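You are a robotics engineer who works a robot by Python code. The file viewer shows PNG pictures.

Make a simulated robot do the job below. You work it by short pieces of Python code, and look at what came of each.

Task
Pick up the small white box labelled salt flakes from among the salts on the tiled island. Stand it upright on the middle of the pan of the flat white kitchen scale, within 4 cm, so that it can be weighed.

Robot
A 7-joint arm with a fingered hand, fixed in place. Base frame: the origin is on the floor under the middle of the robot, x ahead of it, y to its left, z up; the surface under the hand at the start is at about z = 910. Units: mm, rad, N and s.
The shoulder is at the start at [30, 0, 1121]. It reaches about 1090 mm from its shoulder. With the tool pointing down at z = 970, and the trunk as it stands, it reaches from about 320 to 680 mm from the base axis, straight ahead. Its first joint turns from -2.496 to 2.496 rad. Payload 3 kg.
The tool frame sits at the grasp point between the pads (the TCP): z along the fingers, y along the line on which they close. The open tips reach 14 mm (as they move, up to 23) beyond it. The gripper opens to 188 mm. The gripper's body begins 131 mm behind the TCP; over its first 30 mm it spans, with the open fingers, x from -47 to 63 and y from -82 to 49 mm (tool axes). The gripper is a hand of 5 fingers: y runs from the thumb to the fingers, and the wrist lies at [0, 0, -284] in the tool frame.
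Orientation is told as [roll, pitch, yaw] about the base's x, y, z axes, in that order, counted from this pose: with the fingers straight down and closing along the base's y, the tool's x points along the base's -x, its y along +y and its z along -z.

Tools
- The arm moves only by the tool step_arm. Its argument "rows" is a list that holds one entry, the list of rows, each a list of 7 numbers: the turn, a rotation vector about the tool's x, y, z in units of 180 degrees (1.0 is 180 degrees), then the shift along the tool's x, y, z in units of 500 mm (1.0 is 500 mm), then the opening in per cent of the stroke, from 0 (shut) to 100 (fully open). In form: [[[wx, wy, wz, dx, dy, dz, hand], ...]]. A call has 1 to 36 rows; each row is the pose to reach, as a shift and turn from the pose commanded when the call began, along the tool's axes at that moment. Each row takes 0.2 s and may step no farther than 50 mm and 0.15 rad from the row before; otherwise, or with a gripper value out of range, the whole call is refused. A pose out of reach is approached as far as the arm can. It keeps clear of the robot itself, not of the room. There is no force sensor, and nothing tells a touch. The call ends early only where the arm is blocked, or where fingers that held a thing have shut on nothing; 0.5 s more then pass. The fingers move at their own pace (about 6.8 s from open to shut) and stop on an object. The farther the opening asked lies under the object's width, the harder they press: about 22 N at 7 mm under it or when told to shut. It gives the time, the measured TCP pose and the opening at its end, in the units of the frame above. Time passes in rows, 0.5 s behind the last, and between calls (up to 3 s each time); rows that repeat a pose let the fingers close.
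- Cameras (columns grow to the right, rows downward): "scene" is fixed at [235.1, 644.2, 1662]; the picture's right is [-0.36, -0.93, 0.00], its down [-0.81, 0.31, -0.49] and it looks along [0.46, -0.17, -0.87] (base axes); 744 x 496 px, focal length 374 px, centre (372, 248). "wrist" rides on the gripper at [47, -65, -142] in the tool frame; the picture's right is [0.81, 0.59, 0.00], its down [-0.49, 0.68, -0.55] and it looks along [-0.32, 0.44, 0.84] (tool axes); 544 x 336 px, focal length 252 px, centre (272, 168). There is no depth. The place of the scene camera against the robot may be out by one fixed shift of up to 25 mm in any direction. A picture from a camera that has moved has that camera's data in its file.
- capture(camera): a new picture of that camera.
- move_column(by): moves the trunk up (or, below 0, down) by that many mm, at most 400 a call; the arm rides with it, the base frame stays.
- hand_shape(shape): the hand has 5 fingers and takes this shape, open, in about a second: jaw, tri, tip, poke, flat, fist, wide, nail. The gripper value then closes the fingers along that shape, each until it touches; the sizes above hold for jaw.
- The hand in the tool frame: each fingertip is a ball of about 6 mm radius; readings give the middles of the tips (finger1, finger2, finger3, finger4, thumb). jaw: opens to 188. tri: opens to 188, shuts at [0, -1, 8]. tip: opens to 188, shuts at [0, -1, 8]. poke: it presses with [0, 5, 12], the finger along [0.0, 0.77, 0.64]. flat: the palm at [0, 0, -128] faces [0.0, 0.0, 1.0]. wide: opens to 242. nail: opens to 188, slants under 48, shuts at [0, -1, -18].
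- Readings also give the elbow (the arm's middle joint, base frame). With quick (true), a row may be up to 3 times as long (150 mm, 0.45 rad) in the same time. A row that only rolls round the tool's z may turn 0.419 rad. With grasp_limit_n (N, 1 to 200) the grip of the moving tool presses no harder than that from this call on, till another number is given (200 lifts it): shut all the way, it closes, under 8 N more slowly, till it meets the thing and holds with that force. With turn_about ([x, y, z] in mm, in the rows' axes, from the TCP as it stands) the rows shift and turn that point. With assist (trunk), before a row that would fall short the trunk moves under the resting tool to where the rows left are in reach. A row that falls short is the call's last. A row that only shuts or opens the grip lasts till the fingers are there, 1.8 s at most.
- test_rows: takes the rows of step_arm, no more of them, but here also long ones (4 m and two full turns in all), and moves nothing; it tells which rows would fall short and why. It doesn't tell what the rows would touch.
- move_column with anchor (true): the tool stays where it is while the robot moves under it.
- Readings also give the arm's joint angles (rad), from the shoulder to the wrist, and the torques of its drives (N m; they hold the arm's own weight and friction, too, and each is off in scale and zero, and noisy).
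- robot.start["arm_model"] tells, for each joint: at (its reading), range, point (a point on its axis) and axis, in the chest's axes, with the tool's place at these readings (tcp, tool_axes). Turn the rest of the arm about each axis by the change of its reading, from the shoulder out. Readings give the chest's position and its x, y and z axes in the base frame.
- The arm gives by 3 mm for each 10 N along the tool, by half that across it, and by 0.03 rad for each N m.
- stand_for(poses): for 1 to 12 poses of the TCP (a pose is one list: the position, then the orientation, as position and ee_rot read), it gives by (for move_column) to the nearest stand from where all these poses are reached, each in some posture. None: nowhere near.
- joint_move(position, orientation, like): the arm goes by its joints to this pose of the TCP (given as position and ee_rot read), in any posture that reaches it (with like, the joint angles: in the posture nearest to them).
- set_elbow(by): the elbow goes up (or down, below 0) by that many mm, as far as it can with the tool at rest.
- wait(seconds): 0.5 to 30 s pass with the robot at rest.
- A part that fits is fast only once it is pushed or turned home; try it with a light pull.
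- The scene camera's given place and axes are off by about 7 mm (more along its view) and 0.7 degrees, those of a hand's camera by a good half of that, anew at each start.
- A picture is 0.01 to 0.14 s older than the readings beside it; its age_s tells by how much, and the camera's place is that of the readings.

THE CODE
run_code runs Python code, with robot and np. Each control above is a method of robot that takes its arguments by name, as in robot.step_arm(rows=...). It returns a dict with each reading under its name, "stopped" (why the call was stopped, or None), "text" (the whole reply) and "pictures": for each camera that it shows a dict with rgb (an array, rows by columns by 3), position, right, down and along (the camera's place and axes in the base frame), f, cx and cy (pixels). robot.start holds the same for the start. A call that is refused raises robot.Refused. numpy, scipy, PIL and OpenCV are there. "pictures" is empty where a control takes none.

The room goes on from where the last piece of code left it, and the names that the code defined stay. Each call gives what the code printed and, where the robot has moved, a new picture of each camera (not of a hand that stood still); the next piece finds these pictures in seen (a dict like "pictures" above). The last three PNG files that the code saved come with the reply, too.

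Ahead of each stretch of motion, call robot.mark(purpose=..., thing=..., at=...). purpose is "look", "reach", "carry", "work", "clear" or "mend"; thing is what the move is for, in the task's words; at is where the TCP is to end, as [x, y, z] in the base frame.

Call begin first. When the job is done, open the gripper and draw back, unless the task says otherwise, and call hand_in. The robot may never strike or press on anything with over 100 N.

Request:
begin()

```text
The code runs in /workdir/runs/start0.
time: 0.0
position: [164.2, 458.0, 1251.3]
ee_rot: [0.001, 0.001, 0.001]
finger_gap: 187.6
shape: jaw
fingertips: [[95.0, -31.5, 7.8], [59.0, 81.2, 8.4], [-59.1, 80.9, 8.2], [-95.1, -31.1, 7.9], [0.3, -100.4, 8.4]]
joint angles: [-1.138, 0.182, -0.087, 0.197, 0.154, 0.6, -0.307]
joint torques: [-0.37, -11.95, 1.03, -3.03, -0.03, 0.03, -0.02]
elbow: [103.1, 263.0, 1581.6]
trunk travel left (down, up): [-229.0, 261.0]
chest position: [-0.6, -0.2, 1205.5]
chest axes: [[1.0, 0.0, 0.0], [0.0, 1.0, 0.0], [0.0, 0.0, 1.0]]
at 0 s; pictures: scene, wrist
```

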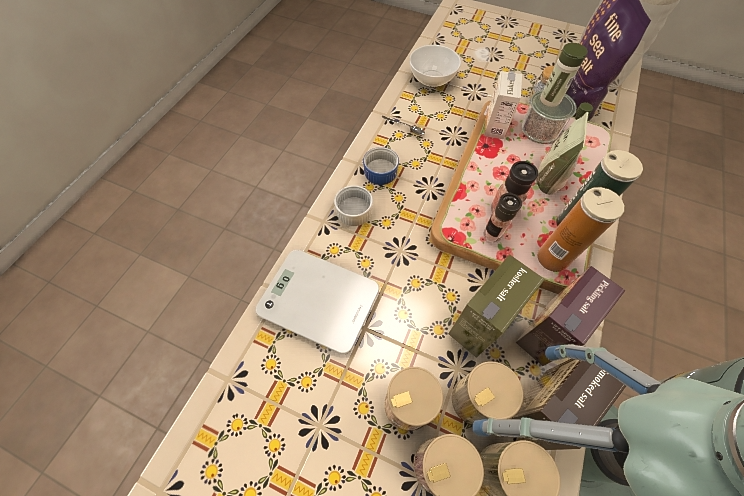

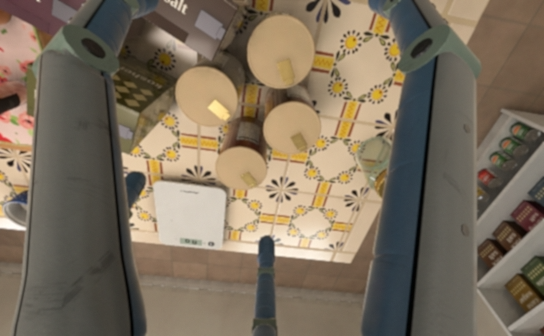

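```python
from PIL import Image
import json
s=robot.start
print(s.keys())
for k,v in s.items():
    if k not in('pictures','text'): print(k,v)
for c,p in s['pictures'].items():
    print(c,{k:v for k,v in p.items() if k!='rgb'})
sc=s['pictures']['scene']
im=Image.fromarray(sc['rgb'])
im.resize((1488,992),Image.LANCZOS).save('a.png')
im.crop((440,20,660,220)).resize((1320,1200),Image.LANCZOS).save('b.png')
Image.fromarray(s['pictures']['wrist']['rgb']).resize((1632,1008),Image.LANCZOS).save('c.png')
```

```text
dict_keys(['stopped', 'text', 'time', 'position', 'ee_rot', 'finger_gap', 'shape', 'fingertips', 'joint angles', 'joint torques', 'elbow', 'trunk travel left (down, up)', 'chest position', 'chest axes', 'pictures', 'arm_model'])
stopped None
time 0.0
position [164.2, 458.0, 1251.3]
ee_rot [0.001, 0.001, 0.001]
finger_gap 187.6
shape jaw
fingertips [[95.0, -31.5, 7.8], [59.0, 81.2, 8.4], [-59.1, 80.9, 8.2], [-95.1, -31.1, 7.9], [0.3, -100.4, 8.4]]
joint angles [-1.138, 0.182, -0.087, 0.197, 0.154, 0.6, -0.307]
joint torques [-0.37, -11.95, 1.03, -3.03, -0.03, 0.03, -0.02]
elbow [103.1, 263.0, 1581.6]
trunk travel left (down, up) [-229.0, 261.0]
chest position [-0.6, -0.2, 1205.5]
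chest axes [[1.0, 0.0, 0.0], [0.0, 1.0, 0.0], [0.0, 0.0, 1.0]]
arm_model {'at': [-1.13848, 0.18064, -0.08709, 0.19722, 0.15289, 0.60039, -0.30683], 'range': [[-2.46091, 2.46091], [-0.41888, 0.64577], [-0.62832, 0.62832], [-0.29671, 0.64577], [-2.86234, 2.86234], [-0.68068, 0.68068], [-3.00197, 3.00197]], 'point': [[30.0, 0.0, -85.0], [43.5, 29.4, 116.3], [64.9, 88.2, 220.0], [102.3, 262.7, 375.3], [120.1, 319.0, 389.1], [164.1, 457.8, 330.1], [164.1, 457.8, 270.1]], 'axis': [[0.0, 0.0, -1.0], [-2.7239, 1.2571, 0.0], [0.7179, 1.5556, -1.0319], [-3.7268, 1.3264, -0.5933], [0.294, 0.9281, 0.2283], [-2.8599, 0.906, -0.0003], [0.0001, -0.0001, -1.0]], 'slides': [False, False, False, False, False, False, False], 'tcp': [164.1, 457.8, 46.2], 'tool_axes': [[-1.0, -0.0001, -0.0001], [-0.0001, 1.0, -0.0001], [0.0001, -0.0001, -1.0]]}
scene {'position': array([ 235.1,  644.2, 1662. ]), 'right': array([-0.3583, -0.9336,  0.    ]), 'down': array([-0.815 ,  0.3128, -0.4878]), 'along': array([ 0.4554, -0.1748, -0.873 ]), 'f': 374.4, 'cx': 372.0, 'cy': 248.0, 'age_s': 0.112}
wrist {'position': array([ 116.1,  392. , 1393.9]), 'right': array([-8.089e-01,  5.880e-01,  6.000e-04]), 'down': array([0.4928, 0.6773, 0.5462]), 'along': array([ 0.3208,  0.4421, -0.8377]), 'f': 252.3, 'cx': 272.0, 'cy': 168.0, 'age_s': 0.116}
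at 0 s; pictures: a.png, b.png, c.png
```

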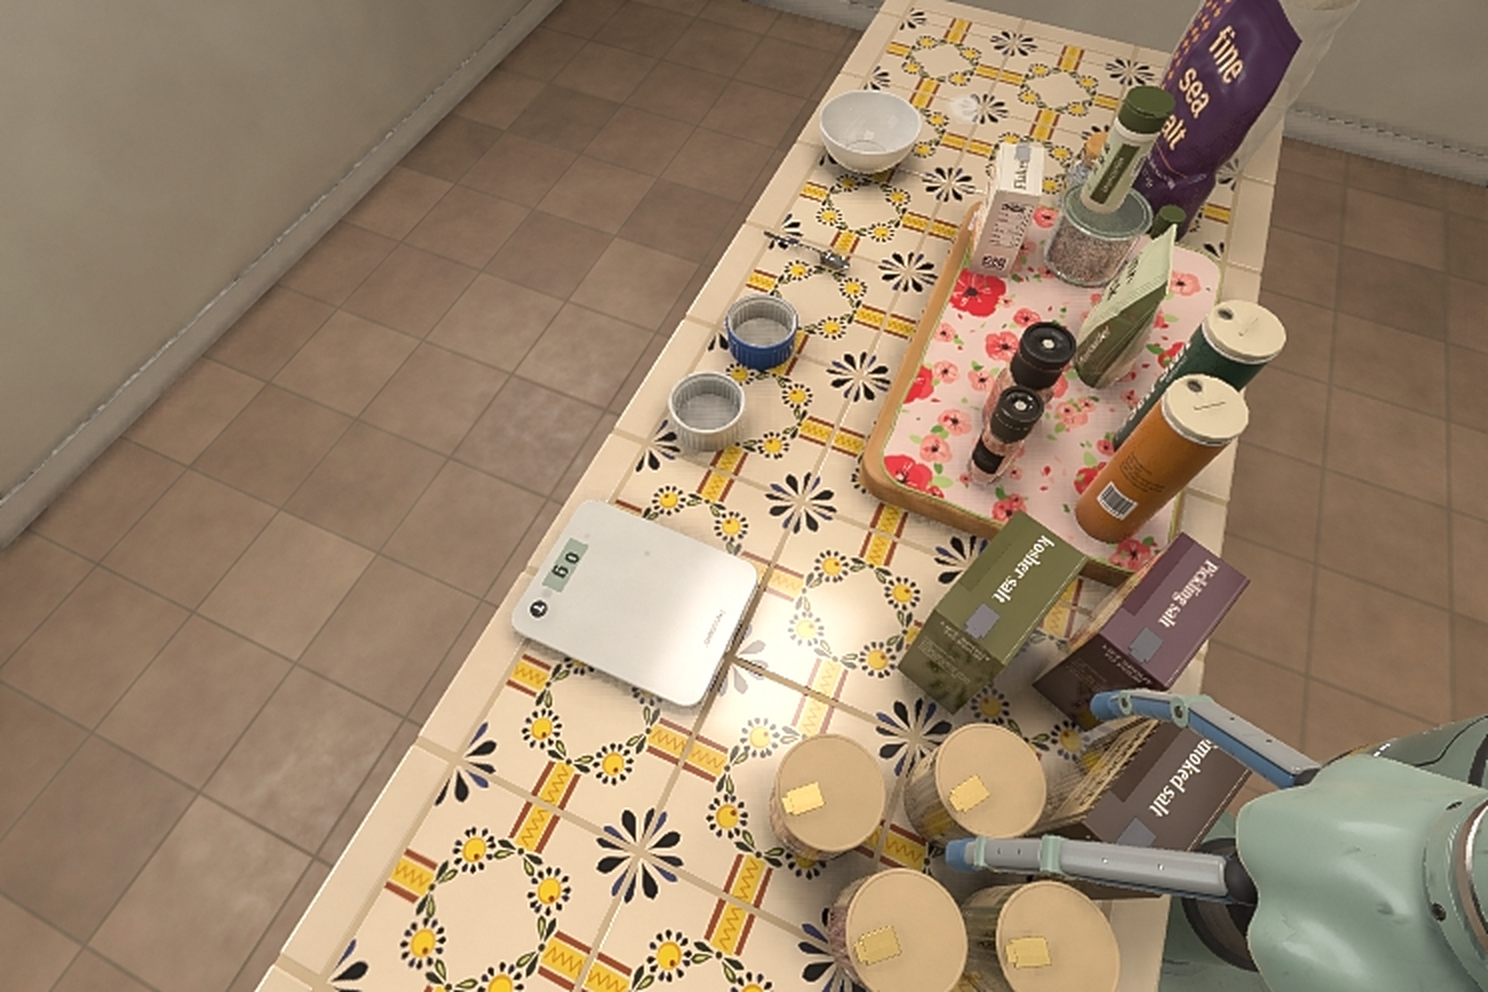

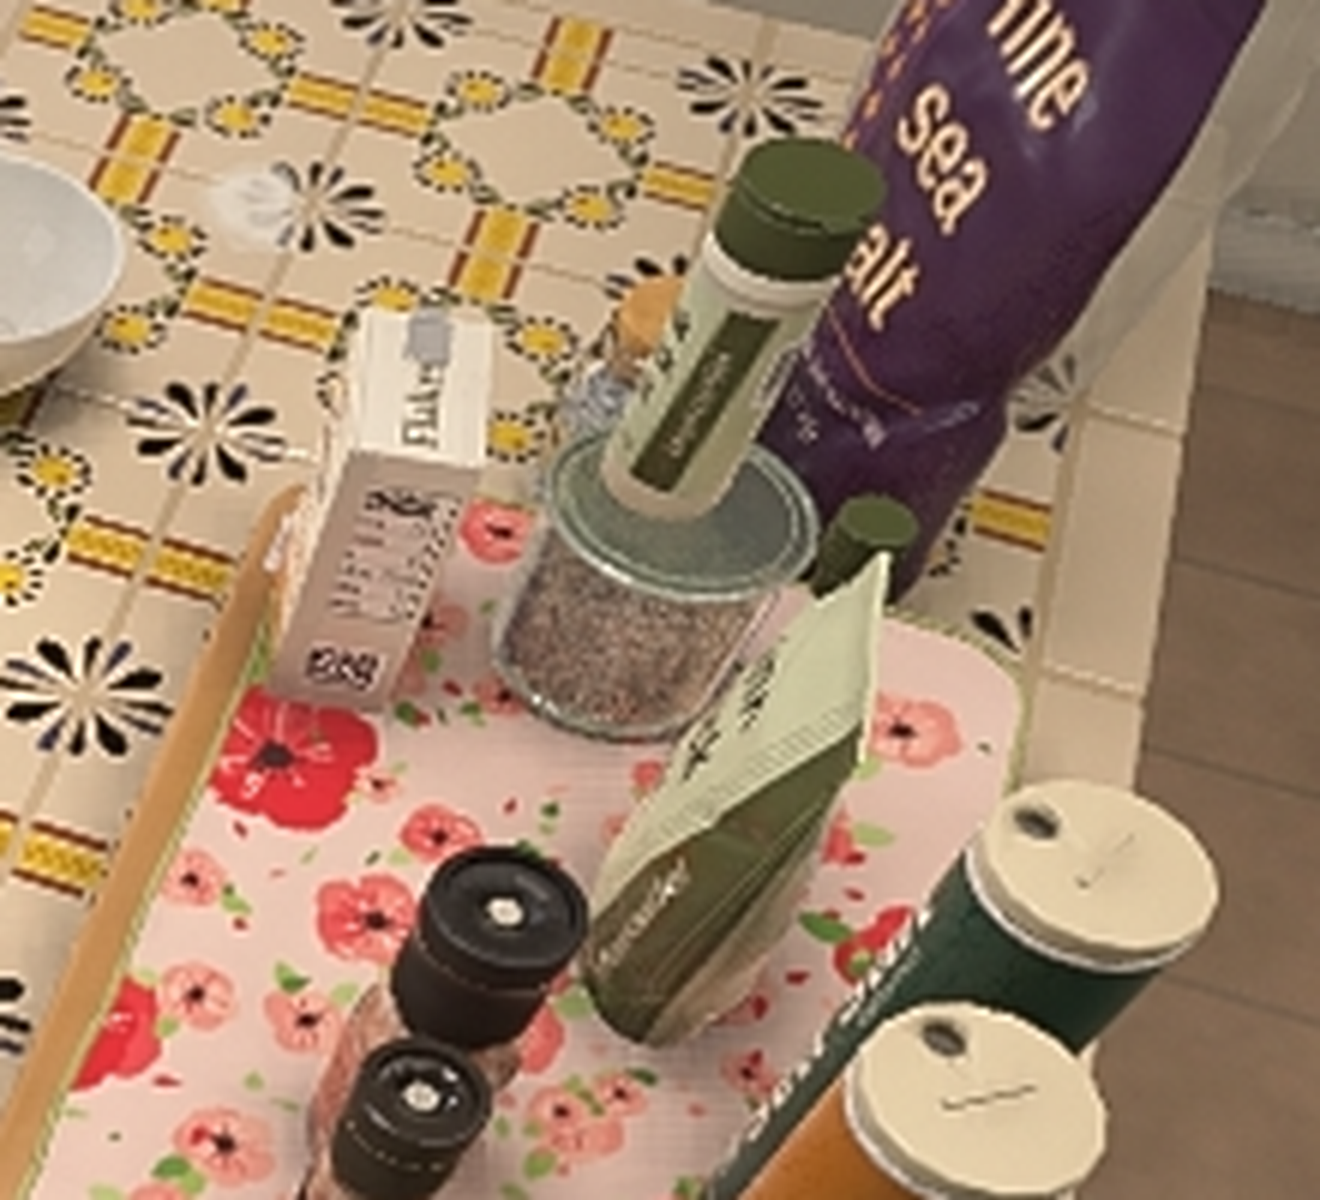

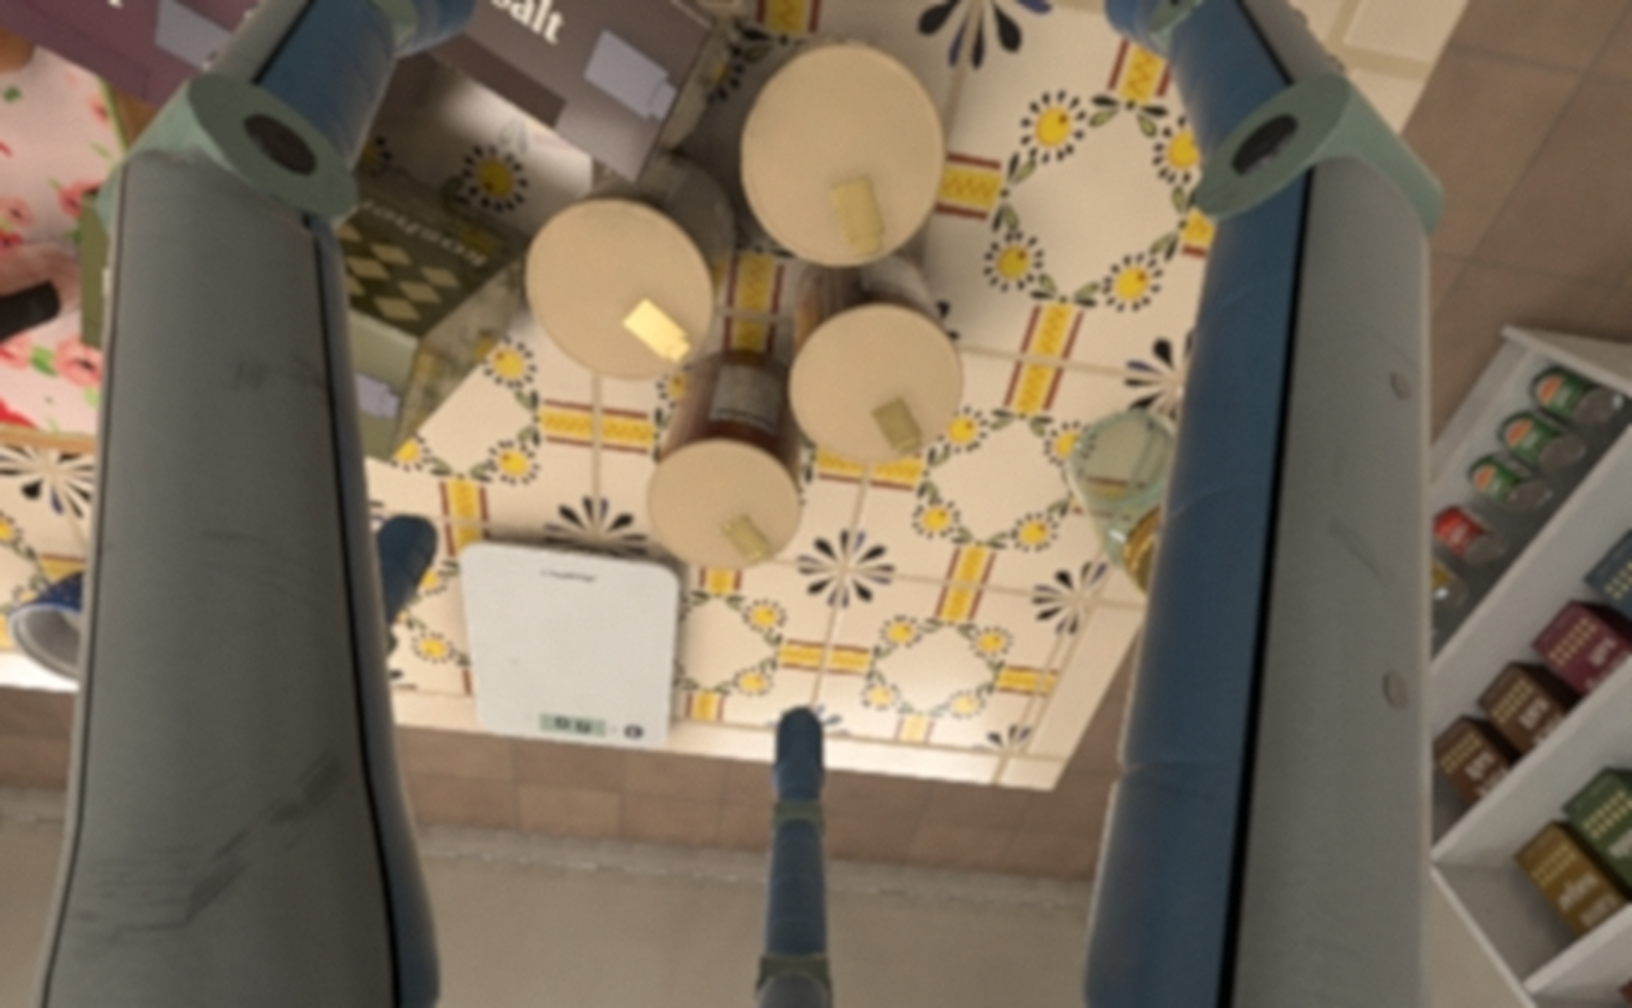

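```python
wr=s['pictures']['wrist']
def ray(c,u,v):
    d=np.array(c['along'])+np.array(c['right'])*(u-c['cx'])/c['f']+np.array(c['down'])*(v-c['cy'])/c['f']
    return np.array(c['position']),d/np.linalg.norm(d)
def onz(c,u,v,z):
    o,d=ray(c,u,v); return o+d*(z-o[2])/d[2]
def proj(c,p):
    q=np.array(p,float)-c['position']; z=q@c['along']
    return np.array([c['cx']+c['f']*(q@c['right'])/z,c['cy']+c['f']*(q@c['down'])/z])
def tri(obs):
    A=np.zeros((3,3));b=np.zeros(3)
    for c,u,v in obs:
        o,d=ray(c,u,v);M=np.eye(3)-np.outer(d,d);A+=M;b+=M@o
    p=np.linalg.solve(A,b)
    return p.round(1),[ (proj(c,p)-[u,v]).round(1) for c,u,v in obs]
np.set_printoptions(suppress=True,precision=3)
# common points
for n,a,b in [('button',(539,608),(634,731)),('disp',(565,565),(573,724)),('logo',(715,628),(568,576)),('flower',(638,853),(845,568)),('lid1',(829,793),(724,503)),('lid2',(989,782),(620,288)),('lid3',(906,932),(877,382)),('lid4',(1058,946),(842,155))]:
    print(n,tri([(sc,a[0]/2,a[1]/2),(wr,b[0]/3,b[1]/3)]))
for z in (910,925):
  print(z,[onz(sc,u/2,v/2,z).round() for u,v in [(585,495),(765,565),(697,712),(508,630)]])
def B(u,v): return (440+u/6,20+v/6)
for z in (915,925,935):
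  print('box bottom',z,[onz(sc,*B(u,v),z).round() for u,v in [(270,695),(383,712)]])
for z in (1030,1040,1050,1060,1070):
  print('box top',z,[onz(sc,*B(u,v),z).round() for u,v in [(352,450),(482,468),(495,318),(367,307)]])
im.crop((470,55,540,150)).resize((980,1330),Image.BICUBIC).save('b.png')
im.crop((240,235,400,370)).resize((1280,1080),Image.BICUBIC).save('c.png')
```

```text
button (array([572.3, 741.7, 927.6]), [array([ 0.5, -1.2]), array([ 0.9, -0.2])])
disp (array([611.7, 704. , 925.7]), [array([ 0.7, -1.5]), array([ 1.3, -0.2])])
logo (array([485.7, 578.4, 931.3]), [array([ 0.6, -1.4]), array([ 1.4, -0.1])])
flower (array([318.2, 715.7, 905. ]), [array([ 0.3, -1.8]), array([ 1.2, -0.2])])
lid1 (array([ 291.2,  550.6, 1037.6]), [array([ 0.4, -2.1]), array([ 1.8, -0.2])])
lid2 (array([ 253.5,  428.8, 1036.4]), [array([ 0.5, -2.1]), array([ 2.4, -0. ])])
lid3 (array([ 183.4,  538.8, 1037.2]), [array([-0. , -0.5]), array([ 0.4, -0.1])])
lid4 (array([ 136.9,  441.4, 1037.7]), [array([-0.1, -0.6]), array([ 0.6, -0.1])])
910 [array([694., 664., 910.]), array([538., 503., 910.]), array([415., 625., 910.]), array([566., 782., 910.])]
925 [array([685., 664., 925.]), array([532., 506., 925.]), array([412., 625., 925.]), array([559., 779., 925.])]
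box bottom 915 [array([843.,  79., 915.]), array([815.,  36., 915.])]
box bottom 925 [array([835.,  86., 925.]), array([807.,  44., 925.])]
box bottom 935 [array([827.,  94., 935.]), array([800.,  52., 935.])]
box top 1030 [array([ 861.,   64., 1030.]), array([ 832.,   19., 1030.]), array([ 913.,  -38., 1030.]), array([ 940.,   10., 1030.])]
box top 1040 [array([ 851.,   73., 1040.]), array([ 823.,   29., 1040.]), array([ 903.,  -27., 1040.]), array([ 929.,   20., 1040.])]
box top 1050 [array([ 841.,   82., 1050.]), array([ 813.,   39., 1050.]), array([ 892.,  -16., 1050.]), array([ 918.,   30., 1050.])]
box top 1060 [array([ 831.,   92., 1060.]), array([ 804.,   49., 1060.]), array([ 881.,   -6., 1060.]), array([ 907.,   40., 1060.])]
box top 1070 [array([ 821.,  101., 1070.]), array([ 794.,   59., 1070.]), array([ 871.,    5., 1070.]), array([ 895.,   50., 1070.])]
at 0 s; pictures: b.png, c.png
```

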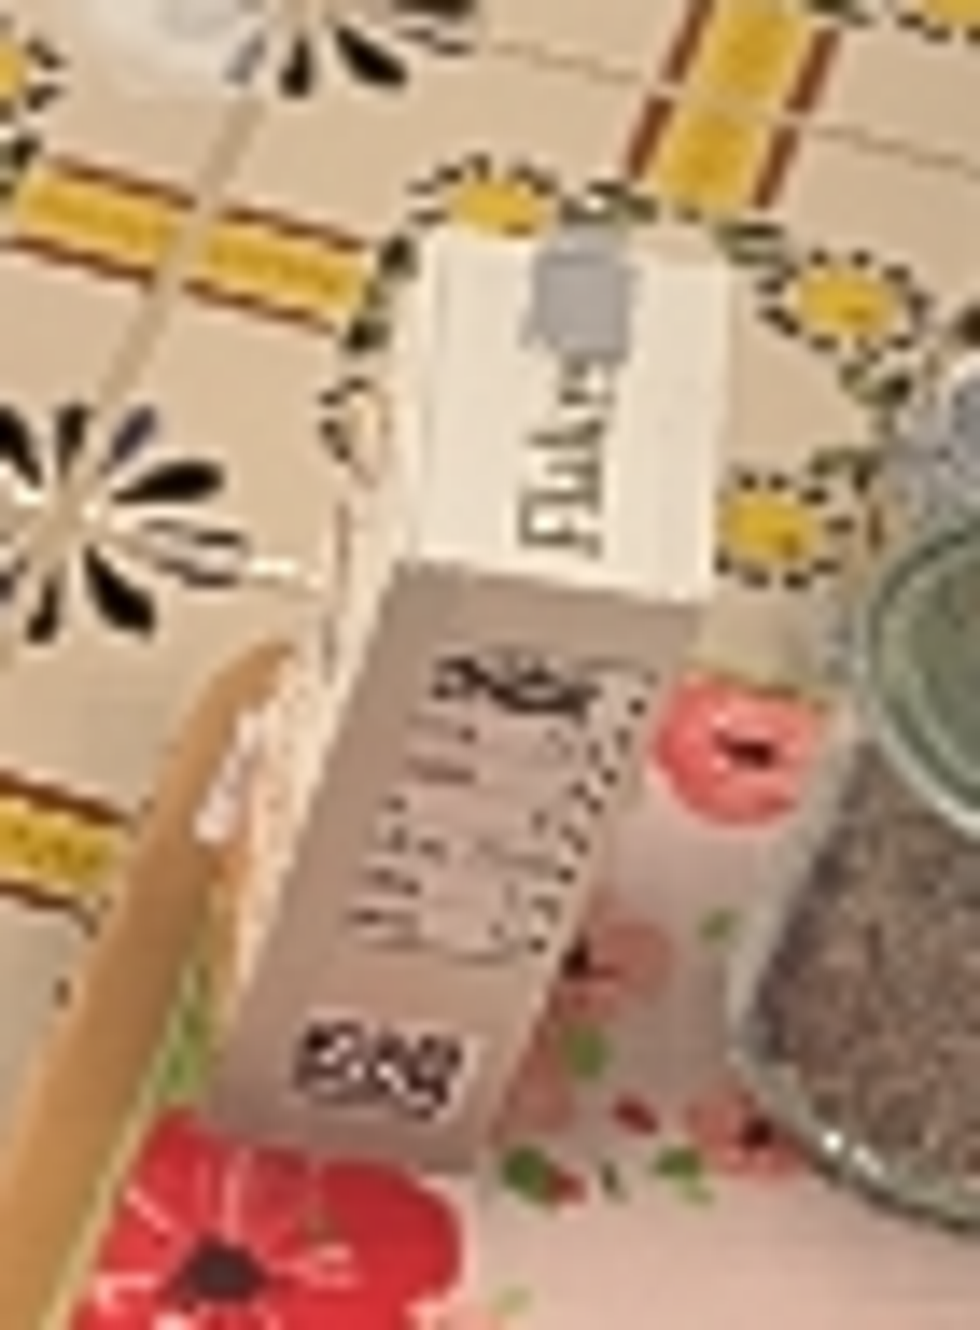

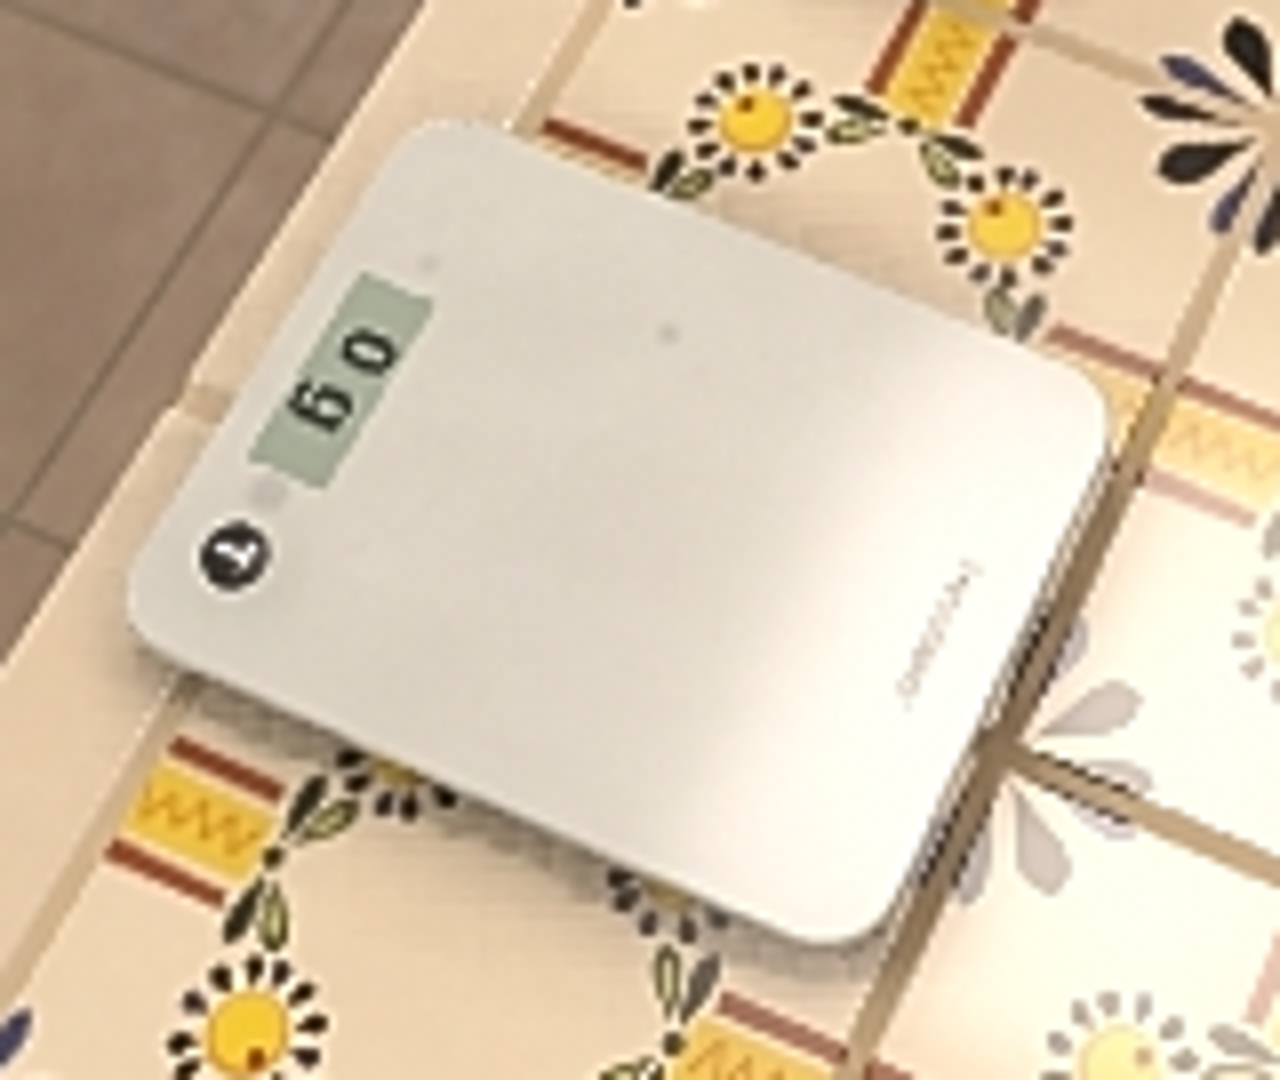

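```python
from scipy.spatial.transform import Rotation as Rot
def vert(c,b,t,zb):
    pb=onz(c,*b,zb)
    zs=np.arange(zb,1400,1.0)
    e=[np.linalg.norm(proj(c,[pb[0],pb[1],z])-t) for z in zs]
    i=int(np.argmin(e)); return pb.round(),zs[i],round(e[i],1)
H=lambda u,v:(u/2,v/2)
print('jar',vert(sc,B(615,660),B(685,510),920))
print('shaker',vert(sc,B(600,655),B(810,185),920))
print('pouch',vert(sc,B(650,1030),B(865,760),920))
print('grinder small',vert(sc,H(990,465),H(1020,405),920))
print('grinder big',vert(sc,H(1008,415),H(1048,343),920))
print('orange',vert(sc,H(1112,510),H(1205,405),920))
print('kosher',vert(sc,H(899,665),H(941,613),910))
print('pickling',vert(sc,H(1035,685),H(1108,650),910))
print('bag',vert(sc,H(1185,235),H(1300,45),910))
print('cork',[onz(sc,*B(655,305),z).round() for z in (980,1000,1020)])
R0=np.diag([-1.,1,-1])
def eul(R): return Rot.from_matrix(R@R0.T).as_euler('xyz')
def Rof(e): return Rot.from_euler('xyz',e).as_matrix()@R0
def Rg(az,tilt,roll=0):
    # fingers lean toward azimuth az by tilt (deg); roll about the tool's z
    return Rot.from_euler('z',az,degrees=True).as_matrix()@Rot.from_euler('y',-tilt,degrees=True).as_matrix()@R0@Rot.from_euler('z',roll,degrees=True).as_matrix()
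print(Rg(-35,30))
for t in (0,10,15,20,25,30,35,40,50):
    r=robot.stand_for(poses=[[863,37,1010,*eul(Rg(-35,t))],[863,37,1100,*eul(Rg(-35,t))],[547,644,1018,*eul(Rg(30,t))]])
    print(t,r['text'])
```

```text
jar (array([802., -76., 920.]), np.float64(1002.0), np.float64(1.2))
shaker (array([807., -72., 920.]), np.float64(1143.0), np.float64(4.6))
pouch (array([615.,  30., 920.]), np.float64(1082.0), np.float64(5.0))
grinder small (array([558., 214., 920.]), np.float64(1035.0), np.float64(1.3))
grinder big (array([613., 158., 920.]), np.float64(1052.0), np.float64(0.9))
orange (array([457., 116., 920.]), np.float64(1117.0), np.float64(0.9))
kosher (array([386., 417., 910.]), np.float64(1071.0), np.float64(4.1))
pickling (array([318., 298., 910.]), np.float64(1062.0), np.float64(8.9))
bag (array([ 800., -248.,  910.]), np.float64(1174.0), np.float64(3.5))
cork [array([ 948., -168.,  980.]), array([ 927., -144., 1000.]), array([ 906., -120., 1020.])]
[[-0.709  0.574  0.41 ]
 [ 0.497  0.819 -0.287]
 [-0.5    0.    -0.866]]
0 by: None
10 by: None
15 by: None
20 by: None
25 by: None
30 by: None
35 by: None
40 by: None
50 by: None
at 0 s; pictures: scene, wrist
```

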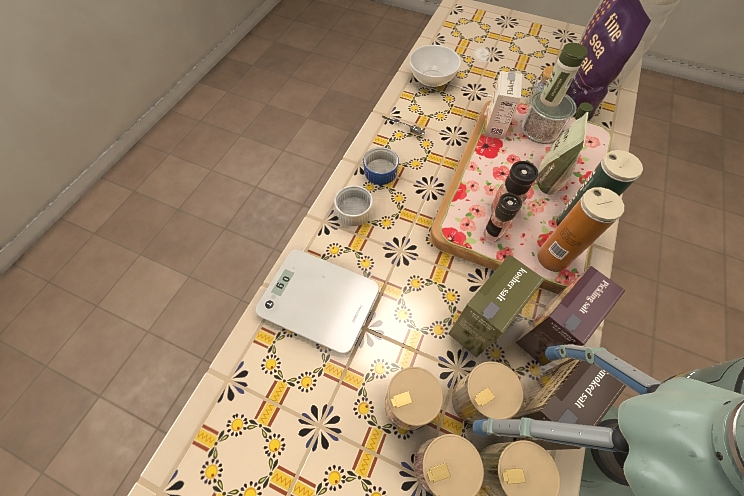

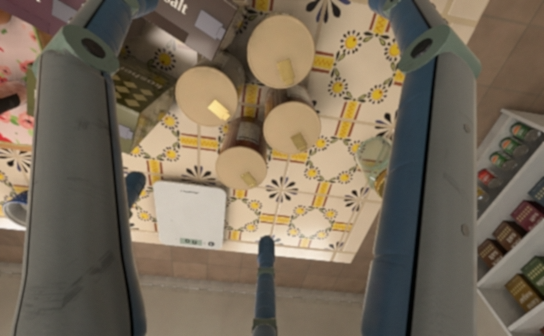

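```python
am=s['arm_model']
AT=np.array(am['at']);RG=np.array(am['range']);PT=np.array(am['point']);AX=np.array(am['axis'])
def fk(q,cz=1205.5,full=False):
    R=np.eye(3);t=np.zeros(3);pts=[]
    for i in range(7):
        pts.append(R@PT[i]+t)
        Ri=Rot.from_rotvec(AX[i]*(q[i]-AT[i])).as_matrix()
        t=t+R@(PT[i]-Ri@PT[i]);R=R@Ri
    off=np.array([0,0,cz])
    p=R@np.array(am['tcp'])+t+off;Rt=R@np.array(am['tool_axes']).T
    return (p,Rt,np.array(pts)+off) if full else (p,Rt)
from scipy.optimize import least_squares
def ik(p,R,cz=1205.5,q0=None):
    q0=AT if q0 is None else q0
    def f(q):
        pp,RR=fk(q,cz); return np.r_[pp-p,300*Rot.from_matrix(RR@R.T).as_rotvec(),0.3*(q-q0)]
    r=least_squares(f,np.clip(q0,RG[:,0]+1e-4,RG[:,1]-1e-4),bounds=(RG[:,0],RG[:,1]))
    return r.x,np.linalg.norm(r.fun[:6])
import time
for az in (-35,-15,0):
  for t in (20,30,40,50,60,70):
    t0=time.time()
    r=robot.stand_for(poses=[[863,37,1010,*eul(Rg(az,t))]])
    print(az,t,r['text'],[round(ik(np.array([863,37,1010.]),Rg(az,t),1205.5+d)[1]) for d in (-200,-100,0,100,200)],round(time.time()-t0,1))
```

```text
-35 20 by: None [132, 124, 126, 141, 168] 0.3
-35 30 by: None [107, 101, 106, 123, 154] 0.4
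-35 40 by: None [85, 81, 90, 111, 146] 0.4
-35 50 by: None [66, 66, 79, 105, 144] 0.3
-35 60 by: 0.0 [53, 57, 75, 107, 149] 0.4
-35 70 by: 0.0 [45, 55, 78, 114, 159] 0.4
-15 20 by: None [120, 111, 114, 129, 158] 0.3
-15 30 by: None [89, 81, 87, 105, 137] 0.3
-15 40 by: 100.0 [59, 54, 63, 86, 123] 0.3
-15 50 by: 0.0 [32, 31, 44, 73, 116] 0.3
-15 60 by: 0.0 [9, 14, 34, 70, 118] 0.3
-15 70 by: 0.0 [0, 7, 36, 73, 132] 0.4
0 20 by: None [117, 108, 111, 126, 154] 0.2
0 30 by: None [83, 76, 81, 100, 133] 0.3
0 40 by: 100.0 [51, 46, 54, 78, 116] 0.3
0 50 by: 0.0 [21, 19, 32, 62, 106] 0.3
0 60 by: 0.0 [0, 0, 17, 54, 104] 0.5
0 70 by: 0.0 [0, 0, 13, 57, 112] 0.4
at 0 s; pictures: scene, wrist
```

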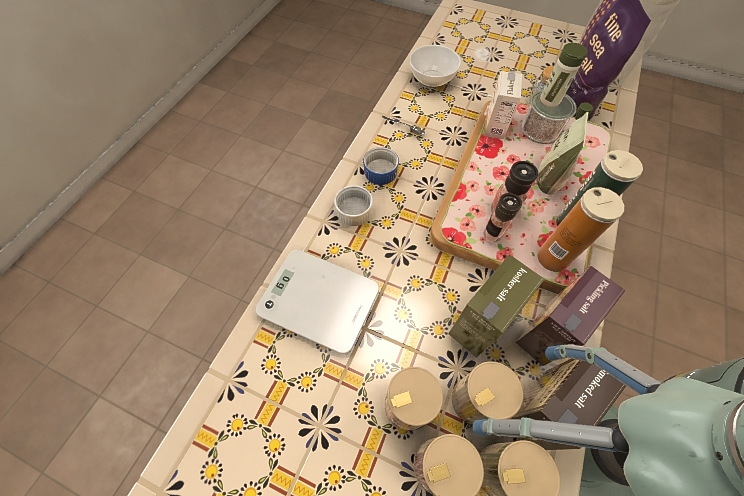

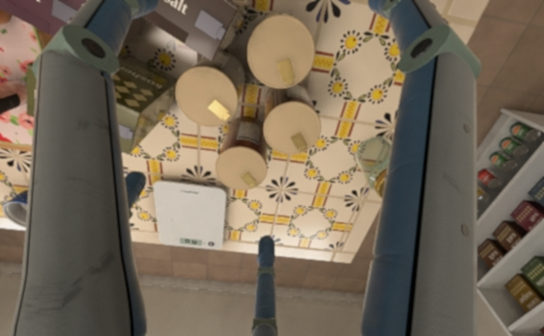

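```python
def rx(a):c,s_=np.cos(a),np.sin(a);return np.array([[1,0,0],[0,c,-s_],[0,s_,c]])
def ry(a):c,s_=np.cos(a),np.sin(a);return np.array([[c,0,s_],[0,1,0],[-s_,0,c]])
def rz(a):c,s_=np.cos(a),np.sin(a);return np.array([[c,-s_,0],[s_,c,0],[0,0,1]])
def fk(q,cz=1205.5,full=False,sg=(1,1,1)):
    p=np.array([30,0,cz]);R=rz(-q[0]);pts=[p]
    seq=[ry(q[1])]*3+[rx(sg[0]*q[2])]*2+[ry(q[3])]*4+[rz(sg[1]*q[4])]+[ry(q[5])]*3+[rz(sg[2]*q[6])]
    for i,M in enumerate(seq):
        R=R@M;p=p+R[:,2]*(60 if i<len(seq)-1 else 224);pts.append(p)
    return (p,R,np.array(pts)) if full else (p,R)
import itertools
for sg in itertools.product((1,-1),repeat=3):
    p,R=fk(AT,0,sg=sg);print(sg,p,R.round(2).ravel())
```

```text
(1, 1, 1) [163.946 457.117  43.816] [ 0. -1.  0. -1. -0.  0. -0. -0. -1.]
(1, 1, -1) [163.946 457.117  43.816] [-0.58 -0.82  0.   -0.82  0.58  0.   -0.   -0.   -1.  ]
(1, -1, 1) [267.908 420.131  60.383] [-0.08 -0.96  0.28 -0.99  0.06 -0.1   0.08 -0.28 -0.96]
(1, -1, -1) [267.908 420.131  60.383] [-0.62 -0.74  0.28 -0.78  0.62 -0.1  -0.1  -0.28 -0.96]
(-1, 1, 1) [195.276 453.645  60.383] [-0.19 -0.95 -0.25 -0.98  0.16  0.15 -0.1   0.28 -0.96]
(-1, 1, -1) [195.276 453.645  60.383] [-0.7  -0.66 -0.25 -0.71  0.69  0.15  0.08  0.28 -0.96]
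(-1, -1, 1) [290.881 398.546  43.816] [-0.25 -0.97 -0.   -0.97  0.25  0.   -0.    0.   -1.  ]
(-1, -1, -1) [290.881 398.546  43.816] [-0.76 -0.65 -0.   -0.65  0.76  0.   -0.    0.   -1.  ]
at 0 s; pictures: none, as the robot has not moved
```

```python
def fk(q,cz=1205.5,full=False):
    p=np.array([30,0,cz+2.4]);R=rz(-q[0]);pts=[p]
    seq=[ry(q[1])]*3+[rx(q[2])]*2+[ry(q[3])]*4+[rz(q[4])]+[ry(q[5])]*3+[rz(q[6]+np.pi/2)]
    for i,M in enumerate(seq):
        R=R@M;p=p+R[:,2]*(60 if i<len(seq)-1 else 224);pts.append(p)
    return (p,R,np.array(pts)) if full else (p,R)
for az in (-35,-25,-15,0):
  for t in (35,40,45,50,55,60,65,70,80):
    r=robot.stand_for(poses=[[863,37,1015,*eul(Rg(az,t))]])
    q,e=ik(np.array([863,37,1015.]),Rg(az,t))
    print(az,t,r['text'],[round(ik(np.array([863,37,1015.]),Rg(az,t),1205.5+d)[1]) for d in (-200,-100,0,100,200)],q)
```

```text
-35 35 by: None [57, 40, 33, 37, 54] [-0.197  0.57  -0.018 -0.079 -0.457  0.42  -0.716]
-35 40 by: None [44, 28, 23, 28, 48] [-0.221  0.577 -0.02  -0.076 -0.545  0.405 -0.656]
-35 45 by: None [32, 17, 13, 21, 45] [-0.245  0.585 -0.022 -0.074 -0.642  0.391 -0.585]
-35 50 by: None [20, 7, 5, 15, 43] [-0.269  0.595 -0.024 -0.071 -0.748  0.377 -0.502]
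-35 55 by: 0.0 [9, 0, 0, 11, 44] [-0.446  0.613  0.084 -0.076 -0.779  0.354 -0.463]
-35 60 by: 0.0 [0, 0, 0, 10, 47] [-0.595  0.646  0.176 -0.097 -0.782  0.338 -0.432]
-35 65 by: 0.0 [0, 0, 0, 12, 53] [-0.686  0.646  0.223 -0.067 -0.909  0.303 -0.274]
-35 70 by: 0.0 [0, 0, 0, 16, 61] [-0.716  0.646  0.229 -0.039 -1.095  0.285 -0.076]
-35 80 by: 0.0 [0, 0, 0, 31, 81] [-0.607  0.646  0.135  0.006 -1.54   0.304  0.345]
-25 35 by: None [44, 26, 19, 22, 40] [-0.165  0.568 -0.014 -0.079 -0.364  0.405 -0.919]
-25 40 by: None [28, 12, 5, 11, 32] [-0.186  0.575 -0.016 -0.077 -0.442  0.387 -0.862]
-25 45 by: 100.0 [14, 0, 0, 0, 26] [-0.501  0.576  0.189 -0.056 -0.41   0.333 -0.881]
-25 50 by: 0.0 [0, 0, 0, 0, 23] [-0.703  0.607  0.319 -0.07  -0.362  0.304 -0.882]
-25 55 by: 0.0 [0, 0, 0, 0, 22] [-0.83   0.646  0.397 -0.086 -0.32   0.283 -0.841]
-25 60 by: 0.0 [0, 0, 0, 0, 25] [-0.926  0.646  0.442 -0.051 -0.439  0.228 -0.706]
-25 65 by: 0.0 [0, 0, 0, 0, 31] [ 0.073  0.499 -0.269  0.157 -1.461  0.257  0.378]
-25 70 by: 0.0 [0, 0, 0, 0, 39] [ 0.129  0.519 -0.315  0.155 -1.613  0.285  0.511]
-25 80 by: 0.0 [0, 0, 0, 6, 61] [ 0.069  0.554 -0.282  0.163 -1.921  0.337  0.756]
-15 35 by: None [34, 16, 8, 11, 29] [-0.126  0.566 -0.009 -0.079 -0.247  0.394 -1.142]
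-15 40 by: 100.0 [17, 0, 0, 0, 19] [-0.421  0.542  0.184 -0.022 -0.228  0.316 -1.18 ]
-15 45 by: 100.0 [0, 0, 0, 0, 11] [-0.559  0.506  0.27   0.053 -0.356  0.222 -1.104]
-15 50 by: 0.0 [0, 0, 0, 0, 6] [-0.718  0.509  0.37   0.068 -0.428  0.169 -1.058]
-15 55 by: 0.0 [0, 0, 0, 0, 5] [-0.868  0.534  0.46   0.06  -0.419  0.133 -1.039]
-15 60 by: 0.0 [0, 0, 0, 0, 8] [ 0.371  0.477 -0.416  0.155 -1.284  0.189  0.17 ]
-15 65 by: 0.0 [0, 0, 0, 0, 14] [ 0.48   0.506 -0.491  0.141 -1.486  0.218  0.323]
-15 70 by: 0.0 [0, 0, 0, 0, 23] [ 0.514  0.528 -0.516  0.144 -1.705  0.245  0.491]
-15 80 by: 0.0 [0, 0, 0, 0, 47] [ 0.41   0.547 -0.456  0.182 -2.097  0.307  0.855]
0 35 by: 100.0 [27, 8, 0, 3, 21] [-0.113  0.562  0.038 -0.074 -0.015  0.381 -1.529]
0 40 by: 100.0 [8, 0, 0, 0, 10] [-0.294  0.482  0.162  0.072 -0.02   0.234 -1.602]
0 45 by: 0.0 [0, 0, 0, 0, 0] [-0.203  0.443  0.102  0.158 -0.098  0.13  -1.511]
0 50 by: 0.0 [0, 0, 0, 0, 0] [-0.127  0.425  0.048  0.212 -0.308  0.05  -1.264]
0 55 by: 0.0 [0, 0, 0, 0, 0] [ 0.477  0.446 -0.401  0.176 -0.894  0.065 -0.367]
0 60 by: 0.0 [0, 0, 0, 0, 0] [-0.629  0.443  0.424  0.203 -0.706 -0.043 -1.127]
0 65 by: 0.0 [0, 0, 0, 0, 3] [-0.775  0.47   0.516  0.185 -0.744 -0.082 -1.075]
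0 70 by: 0.0 [0, 0, 0, 0, 15] [-0.912  0.52   0.584  0.156 -0.761 -0.116 -0.939]
0 80 by: 0.0 [0, 0, 0, 0, 36] [ 0.894  0.629 -0.617  0.125 -2.504  0.209  0.775]
at 0 s; pictures: scene, wrist
```

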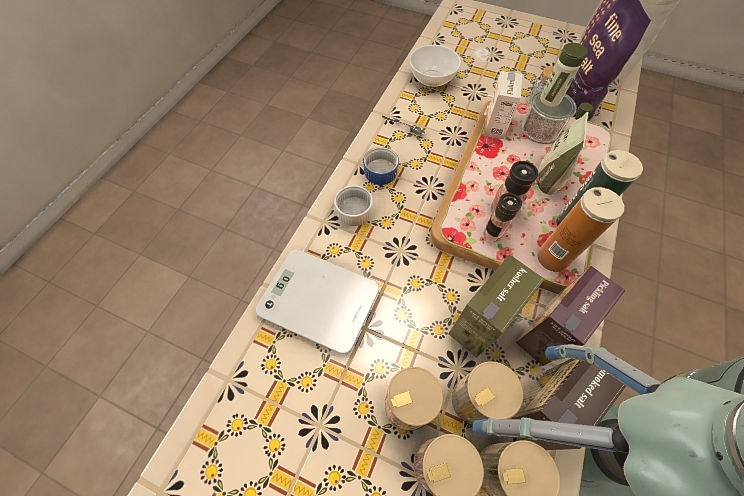

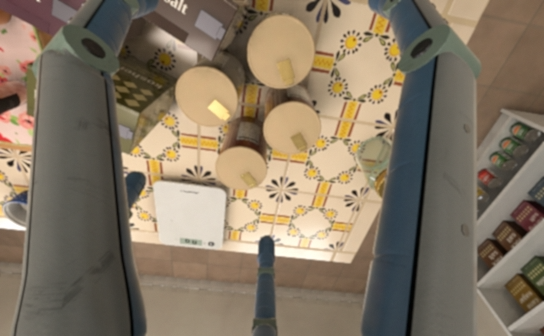

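```python
robot.mark(purpose="reach",thing="small white box labelled salt flakes",at=[846,49,1031])
r=robot.hand_shape(shape='tri')
print(r['text'])
for az in (-35,-30,-25):
  for t in (40,43,45,48,50):
    P=np.array([846,49,1031.])
    rr=robot.stand_for(poses=[[*P,*eul(Rg(az,t))]])
    q,e=ik(P,Rg(az,t))
    print(az,t,rr['text'],[round(ik(P,Rg(az,t),1205.5+d)[1],1) for d in (-50,0,50,100)],q)
```

```text
time: 0.9
position: [164.2, 458.1, 1251.3]
ee_rot: [0.001, 0.001, 0.001]
finger_gap: 187.6
shape: tri
fingertips: [[135.8, -44.2, -16.0], [59.0, 81.2, 8.4], [-59.1, 80.9, 8.2], [-136.4, -43.2, -15.7], [0.3, -100.4, 8.4]]
joint angles: [-1.138, 0.182, -0.087, 0.197, 0.154, 0.6, -0.307]
joint torques: [-0.61, -11.98, 0.99, -3.18, -0.02, 0.03, -0.02]
elbow: [103.1, 263.0, 1581.6]
trunk travel left (down, up): [-229.0, 261.0]
chest position: [-0.6, -0.2, 1205.5]
chest axes: [[1.0, 0.0, 0.0], [0.0, 1.0, 0.0], [0.0, 0.0, 1.0]]
-35 40 by: None [np.float64(15.4), np.float64(12.8), np.float64(13.0), np.float64(16.1)] [-0.247  0.566 -0.021 -0.077 -0.552  0.427 -0.649]
-35 43 by: None [np.float64(9.0), np.float64(6.9), np.float64(7.6), np.float64(11.3)] [-0.262  0.571 -0.023 -0.075 -0.608  0.419 -0.609]
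-35 45 by: None [np.float64(4.9), np.float64(3.2), np.float64(4.3), np.float64(8.5)] [-0.273  0.575 -0.024 -0.074 -0.647  0.413 -0.581]
-35 48 by: 0.0 [np.float64(0.0), np.float64(0.0), np.float64(0.0), np.float64(4.7)] [-0.449  0.581  0.089 -0.071 -0.645  0.39  -0.58 ]
-35 50 by: 0.0 [np.float64(0.0), np.float64(0.0), np.float64(0.0), np.float64(2.5)] [-0.557  0.593  0.159 -0.078 -0.632  0.379 -0.588]
-30 40 by: None [np.float64(6.3), np.float64(3.5), np.float64(3.6), np.float64(6.7)] [-0.231  0.565 -0.019 -0.077 -0.505  0.418 -0.747]
-30 43 by: 100.0 [np.float64(0.0), np.float64(0.0), np.float64(0.0), np.float64(1.1)] [-0.448  0.564  0.122 -0.063 -0.492  0.385 -0.761]
-30 45 by: 100.0 [np.float64(0.0), np.float64(0.0), np.float64(0.0), np.float64(0.0)] [-0.567  0.572  0.199 -0.065 -0.479  0.369 -0.772]
-30 48 by: 100.0 [np.float64(0.0), np.float64(0.0), np.float64(0.0), np.float64(0.0)] [-0.688  0.594  0.276 -0.079 -0.454  0.357 -0.777]
-30 50 by: 0.0 [np.float64(0.0), np.float64(0.0), np.float64(0.0), np.float64(0.0)] [-0.748  0.611  0.315 -0.091 -0.434  0.352 -0.772]
-25 40 by: 100.0 [np.float64(0.0), np.float64(0.0), np.float64(0.0), np.float64(0.0)] [-0.455  0.55   0.154 -0.051 -0.382  0.375 -0.915]
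-25 43 by: 100.0 [np.float64(0.0), np.float64(0.0), np.float64(0.0), np.float64(0.0)] [-0.62   0.555  0.259 -0.044 -0.377  0.345 -0.926]
-25 45 by: 100.0 [np.float64(0.0), np.float64(0.0), np.float64(0.0), np.float64(0.0)] [-0.705  0.567  0.312 -0.05  -0.362  0.333 -0.932]
-25 48 by: 0.0 [np.float64(0.0), np.float64(0.0), np.float64(0.0), np.float64(0.0)] [-0.808  0.593  0.378 -0.068 -0.317  0.324 -0.935]
-25 50 by: 0.0 [np.float64(0.0), np.float64(0.0), np.float64(0.0), np.float64(0.0)] [-0.862  0.615  0.413 -0.082 -0.279  0.321 -0.93 ]
at 1 s; pictures: scene, wrist
```

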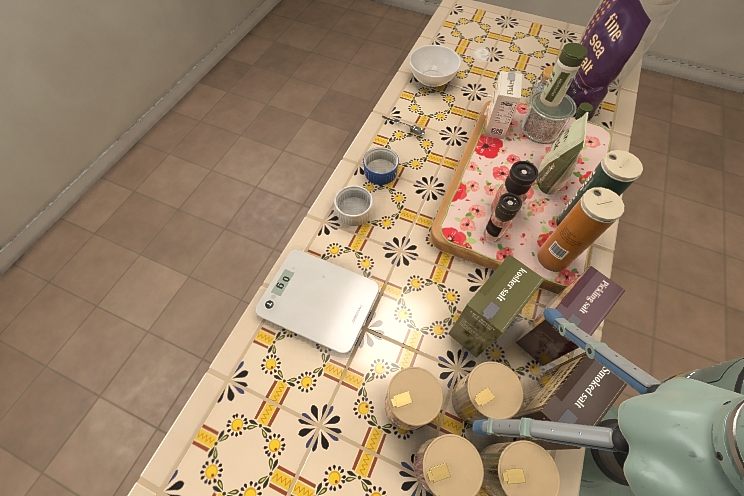

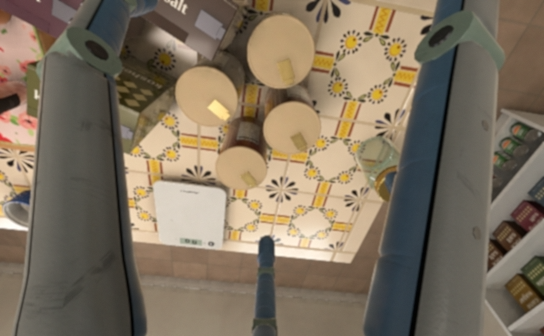

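```python
from scipy.spatial.transform import Slerp
from scipy.special import comb
last=r
def pose(r): return np.array(r['position'],float),Rof(r['ee_rot'])
def mkrows(p0,Ra,poses,hand):
    rows=[]
    for i,(p,R) in enumerate(poses):
        h=hand[i] if hasattr(hand,'__len__') else hand
        rows.append([*(Rot.from_matrix(Ra.T@R).as_rotvec()/np.pi),*(Ra.T@(p-p0)/500),h])
    return [[[float(x) for x in row] for row in rows]]
def ease(n,a=0.25):
    t=np.linspace(0,1,2001);v=np.sin(np.pi/2*np.clip(np.minimum(t,1-t)/a,0,1));c=np.cumsum(v);c/=c[-1]
    return np.interp(np.arange(1,n+1)/n,t,c)
def bez(ctrl,ss):
    ctrl=np.array(ctrl,float);m=len(ctrl)-1;t=np.linspace(0,1,1001)
    P=sum(comb(m,k)*(t**k*(1-t)**(m-k))[:,None]*ctrl[k] for k in range(m+1))
    L=np.r_[0,np.cumsum(np.linalg.norm(np.diff(P,axis=0),axis=1))]
    return np.array([[np.interp(x*L[-1],L,P[:,j]) for j in range(3)] for x in ss])
F1=np.array([138,-45,-17.])
def show(poses,r,step=1):
    q=np.array(r['joint angles']);cz=r['chest position'][2];pp=np.array(r['position'])
    for i,(p,R) in enumerate(poses):
        q,e=ik(p,R,cz,q)
        if i%step==0 or i==len(poses)-1: print(i,p.round(),'step',round(np.linalg.norm(p-pp)),'f1',(p+R@F1).round(),q.round(2),round(e,1))
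        pp=p
p0,Ra=pose(last)
sc1=seen['scene']
for f in (2,3): print(proj(sc1,p0+Ra@np.array(last['fingertips'][f])))
Image.fromarray(sc1['rgb']).crop((460,295,590,445)).resize((1040,1200),Image.BICUBIC).save('a.png')
PRE=np.array([778,88,1170.]);RP=Rg(-28,46)
ss=ease(23);sl=Slerp([0,1],Rot.from_matrix([Ra,RP]))
poses=list(zip(bez([p0,[420,450,1275],[680,260,1270],PRE],ss),sl(ss).as_matrix()))
show(poses,last)
rows=mkrows(p0,Ra,poses,52)
print(robot.test_rows(rows=rows)['text'])
```

```text
[473.264 427.103]
[543.876 309.046]
0 [ 170.  458. 1252.] step 6 f1 [  32.  413. 1268.] [-1.13  0.18 -0.09  0.19  0.15  0.6  -0.31] 0.0
1 [ 186.  457. 1253.] step 16 f1 [  47.  414. 1267.] [-1.11  0.19 -0.09  0.18  0.13  0.61 -0.32] 0.0
2 [ 211.  455. 1255.] step 25 f1 [  71.  414. 1266.] [-1.08  0.2  -0.08  0.17  0.1   0.62 -0.34] 0.0
3 [ 243.  450. 1258.] step 33 f1 [ 102.  412. 1264.] [-1.04  0.21 -0.08  0.16  0.05  0.62 -0.36] 0.0
4 [ 280.  443. 1260.] step 38 f1 [ 138.  408. 1261.] [-1.    0.22 -0.08  0.14  0.01  0.63 -0.39] 0.0
5 [ 319.  432. 1262.] step 40 f1 [ 176.  401. 1257.] [-0.96  0.23 -0.08  0.13 -0.04  0.63 -0.43] 0.0
6 [ 357.  420. 1263.] step 40 f1 [ 214.  392. 1253.] [-0.91  0.24 -0.08  0.12 -0.09  0.63 -0.46] 0.0
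7 [ 395.  406. 1263.] step 40 f1 [ 251.  381. 1247.] [-0.87  0.25 -0.08  0.11 -0.14  0.63 -0.49] 0.0
8 [ 431.  389. 1263.] step 40 f1 [ 288.  368. 1241.] [-0.83  0.25 -0.08  0.11 -0.18  0.62 -0.52] 0.0
9 [ 467.  371. 1262.] step 40 f1 [ 325.  353. 1234.] [-0.79  0.26 -0.07  0.11 -0.22  0.6  -0.55] 0.0
10 [ 502.  352. 1259.] step 40 f1 [ 361.  337. 1226.] [-0.75  0.27 -0.07  0.11 -0.27  0.59 -0.57] 0.0
11 [ 536.  331. 1256.] step 40 f1 [ 396.  319. 1218.] [-0.71  0.27 -0.06  0.11 -0.31  0.57 -0.59] 0.0
12 [ 569.  308. 1252.] step 40 f1 [ 430.  299. 1208.] [-0.67  0.28 -0.06  0.11 -0.35  0.55 -0.6 ] 0.0
13 [ 601.  284. 1247.] step 40 f1 [ 464.  278. 1197.] [-0.63  0.28 -0.05  0.12 -0.39  0.52 -0.6 ] 0.0
14 [ 632.  259. 1241.] step 40 f1 [ 497.  256. 1185.] [-0.6   0.29 -0.04  0.13 -0.43  0.5  -0.6 ] 0.0
15 [ 661.  232. 1233.] step 40 f1 [ 529.  232. 1172.] [-0.56  0.29 -0.04  0.14 -0.47  0.47 -0.59] 0.0
16 [ 689.  205. 1224.] step 40 f1 [ 559.  207. 1157.] [-0.52  0.3  -0.03  0.15 -0.51  0.44 -0.58] 0.0
17 [ 715.  176. 1213.] step 40 f1 [ 588.  181. 1141.] [-0.48  0.3  -0.02  0.16 -0.55  0.41 -0.55] 0.0
18 [ 737.  148. 1201.] step 38 f1 [ 614.  155. 1124.] [-0.44  0.31 -0.02  0.17 -0.6   0.38 -0.52] 0.0
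19 [ 755.  124. 1189.] step 33 f1 [ 635.  132. 1108.] [-0.41  0.32 -0.02  0.18 -0.65  0.35 -0.48] 0.0
20 [ 768.  104. 1179.] step 25 f1 [ 650.  114. 1094.] [-0.38  0.32 -0.02  0.18 -0.68  0.33 -0.44] 0.0
21 [ 776.   92. 1172.] step 16 f1 [ 658.  103. 1086.] [-0.36  0.33 -0.02  0.19 -0.71  0.32 -0.41] 0.0
22 [ 778.   88. 1170.] step 5 f1 [ 661.   99. 1083.] [-0.35  0.33 -0.02  0.19 -0.72  0.32 -0.4 ] 0.0
every row is in reach
fingertips at the last pose, as now bent (base frame): [[664.0, 98.0, 1085.0], [785.0, 175.0, 1123.0], [857.0, 137.0, 1208.0], [830.0, 9.0, 1281.0], [736.0, -4.0, 1166.0]]
at 1 s; pictures: scene, wrist, a.png
```

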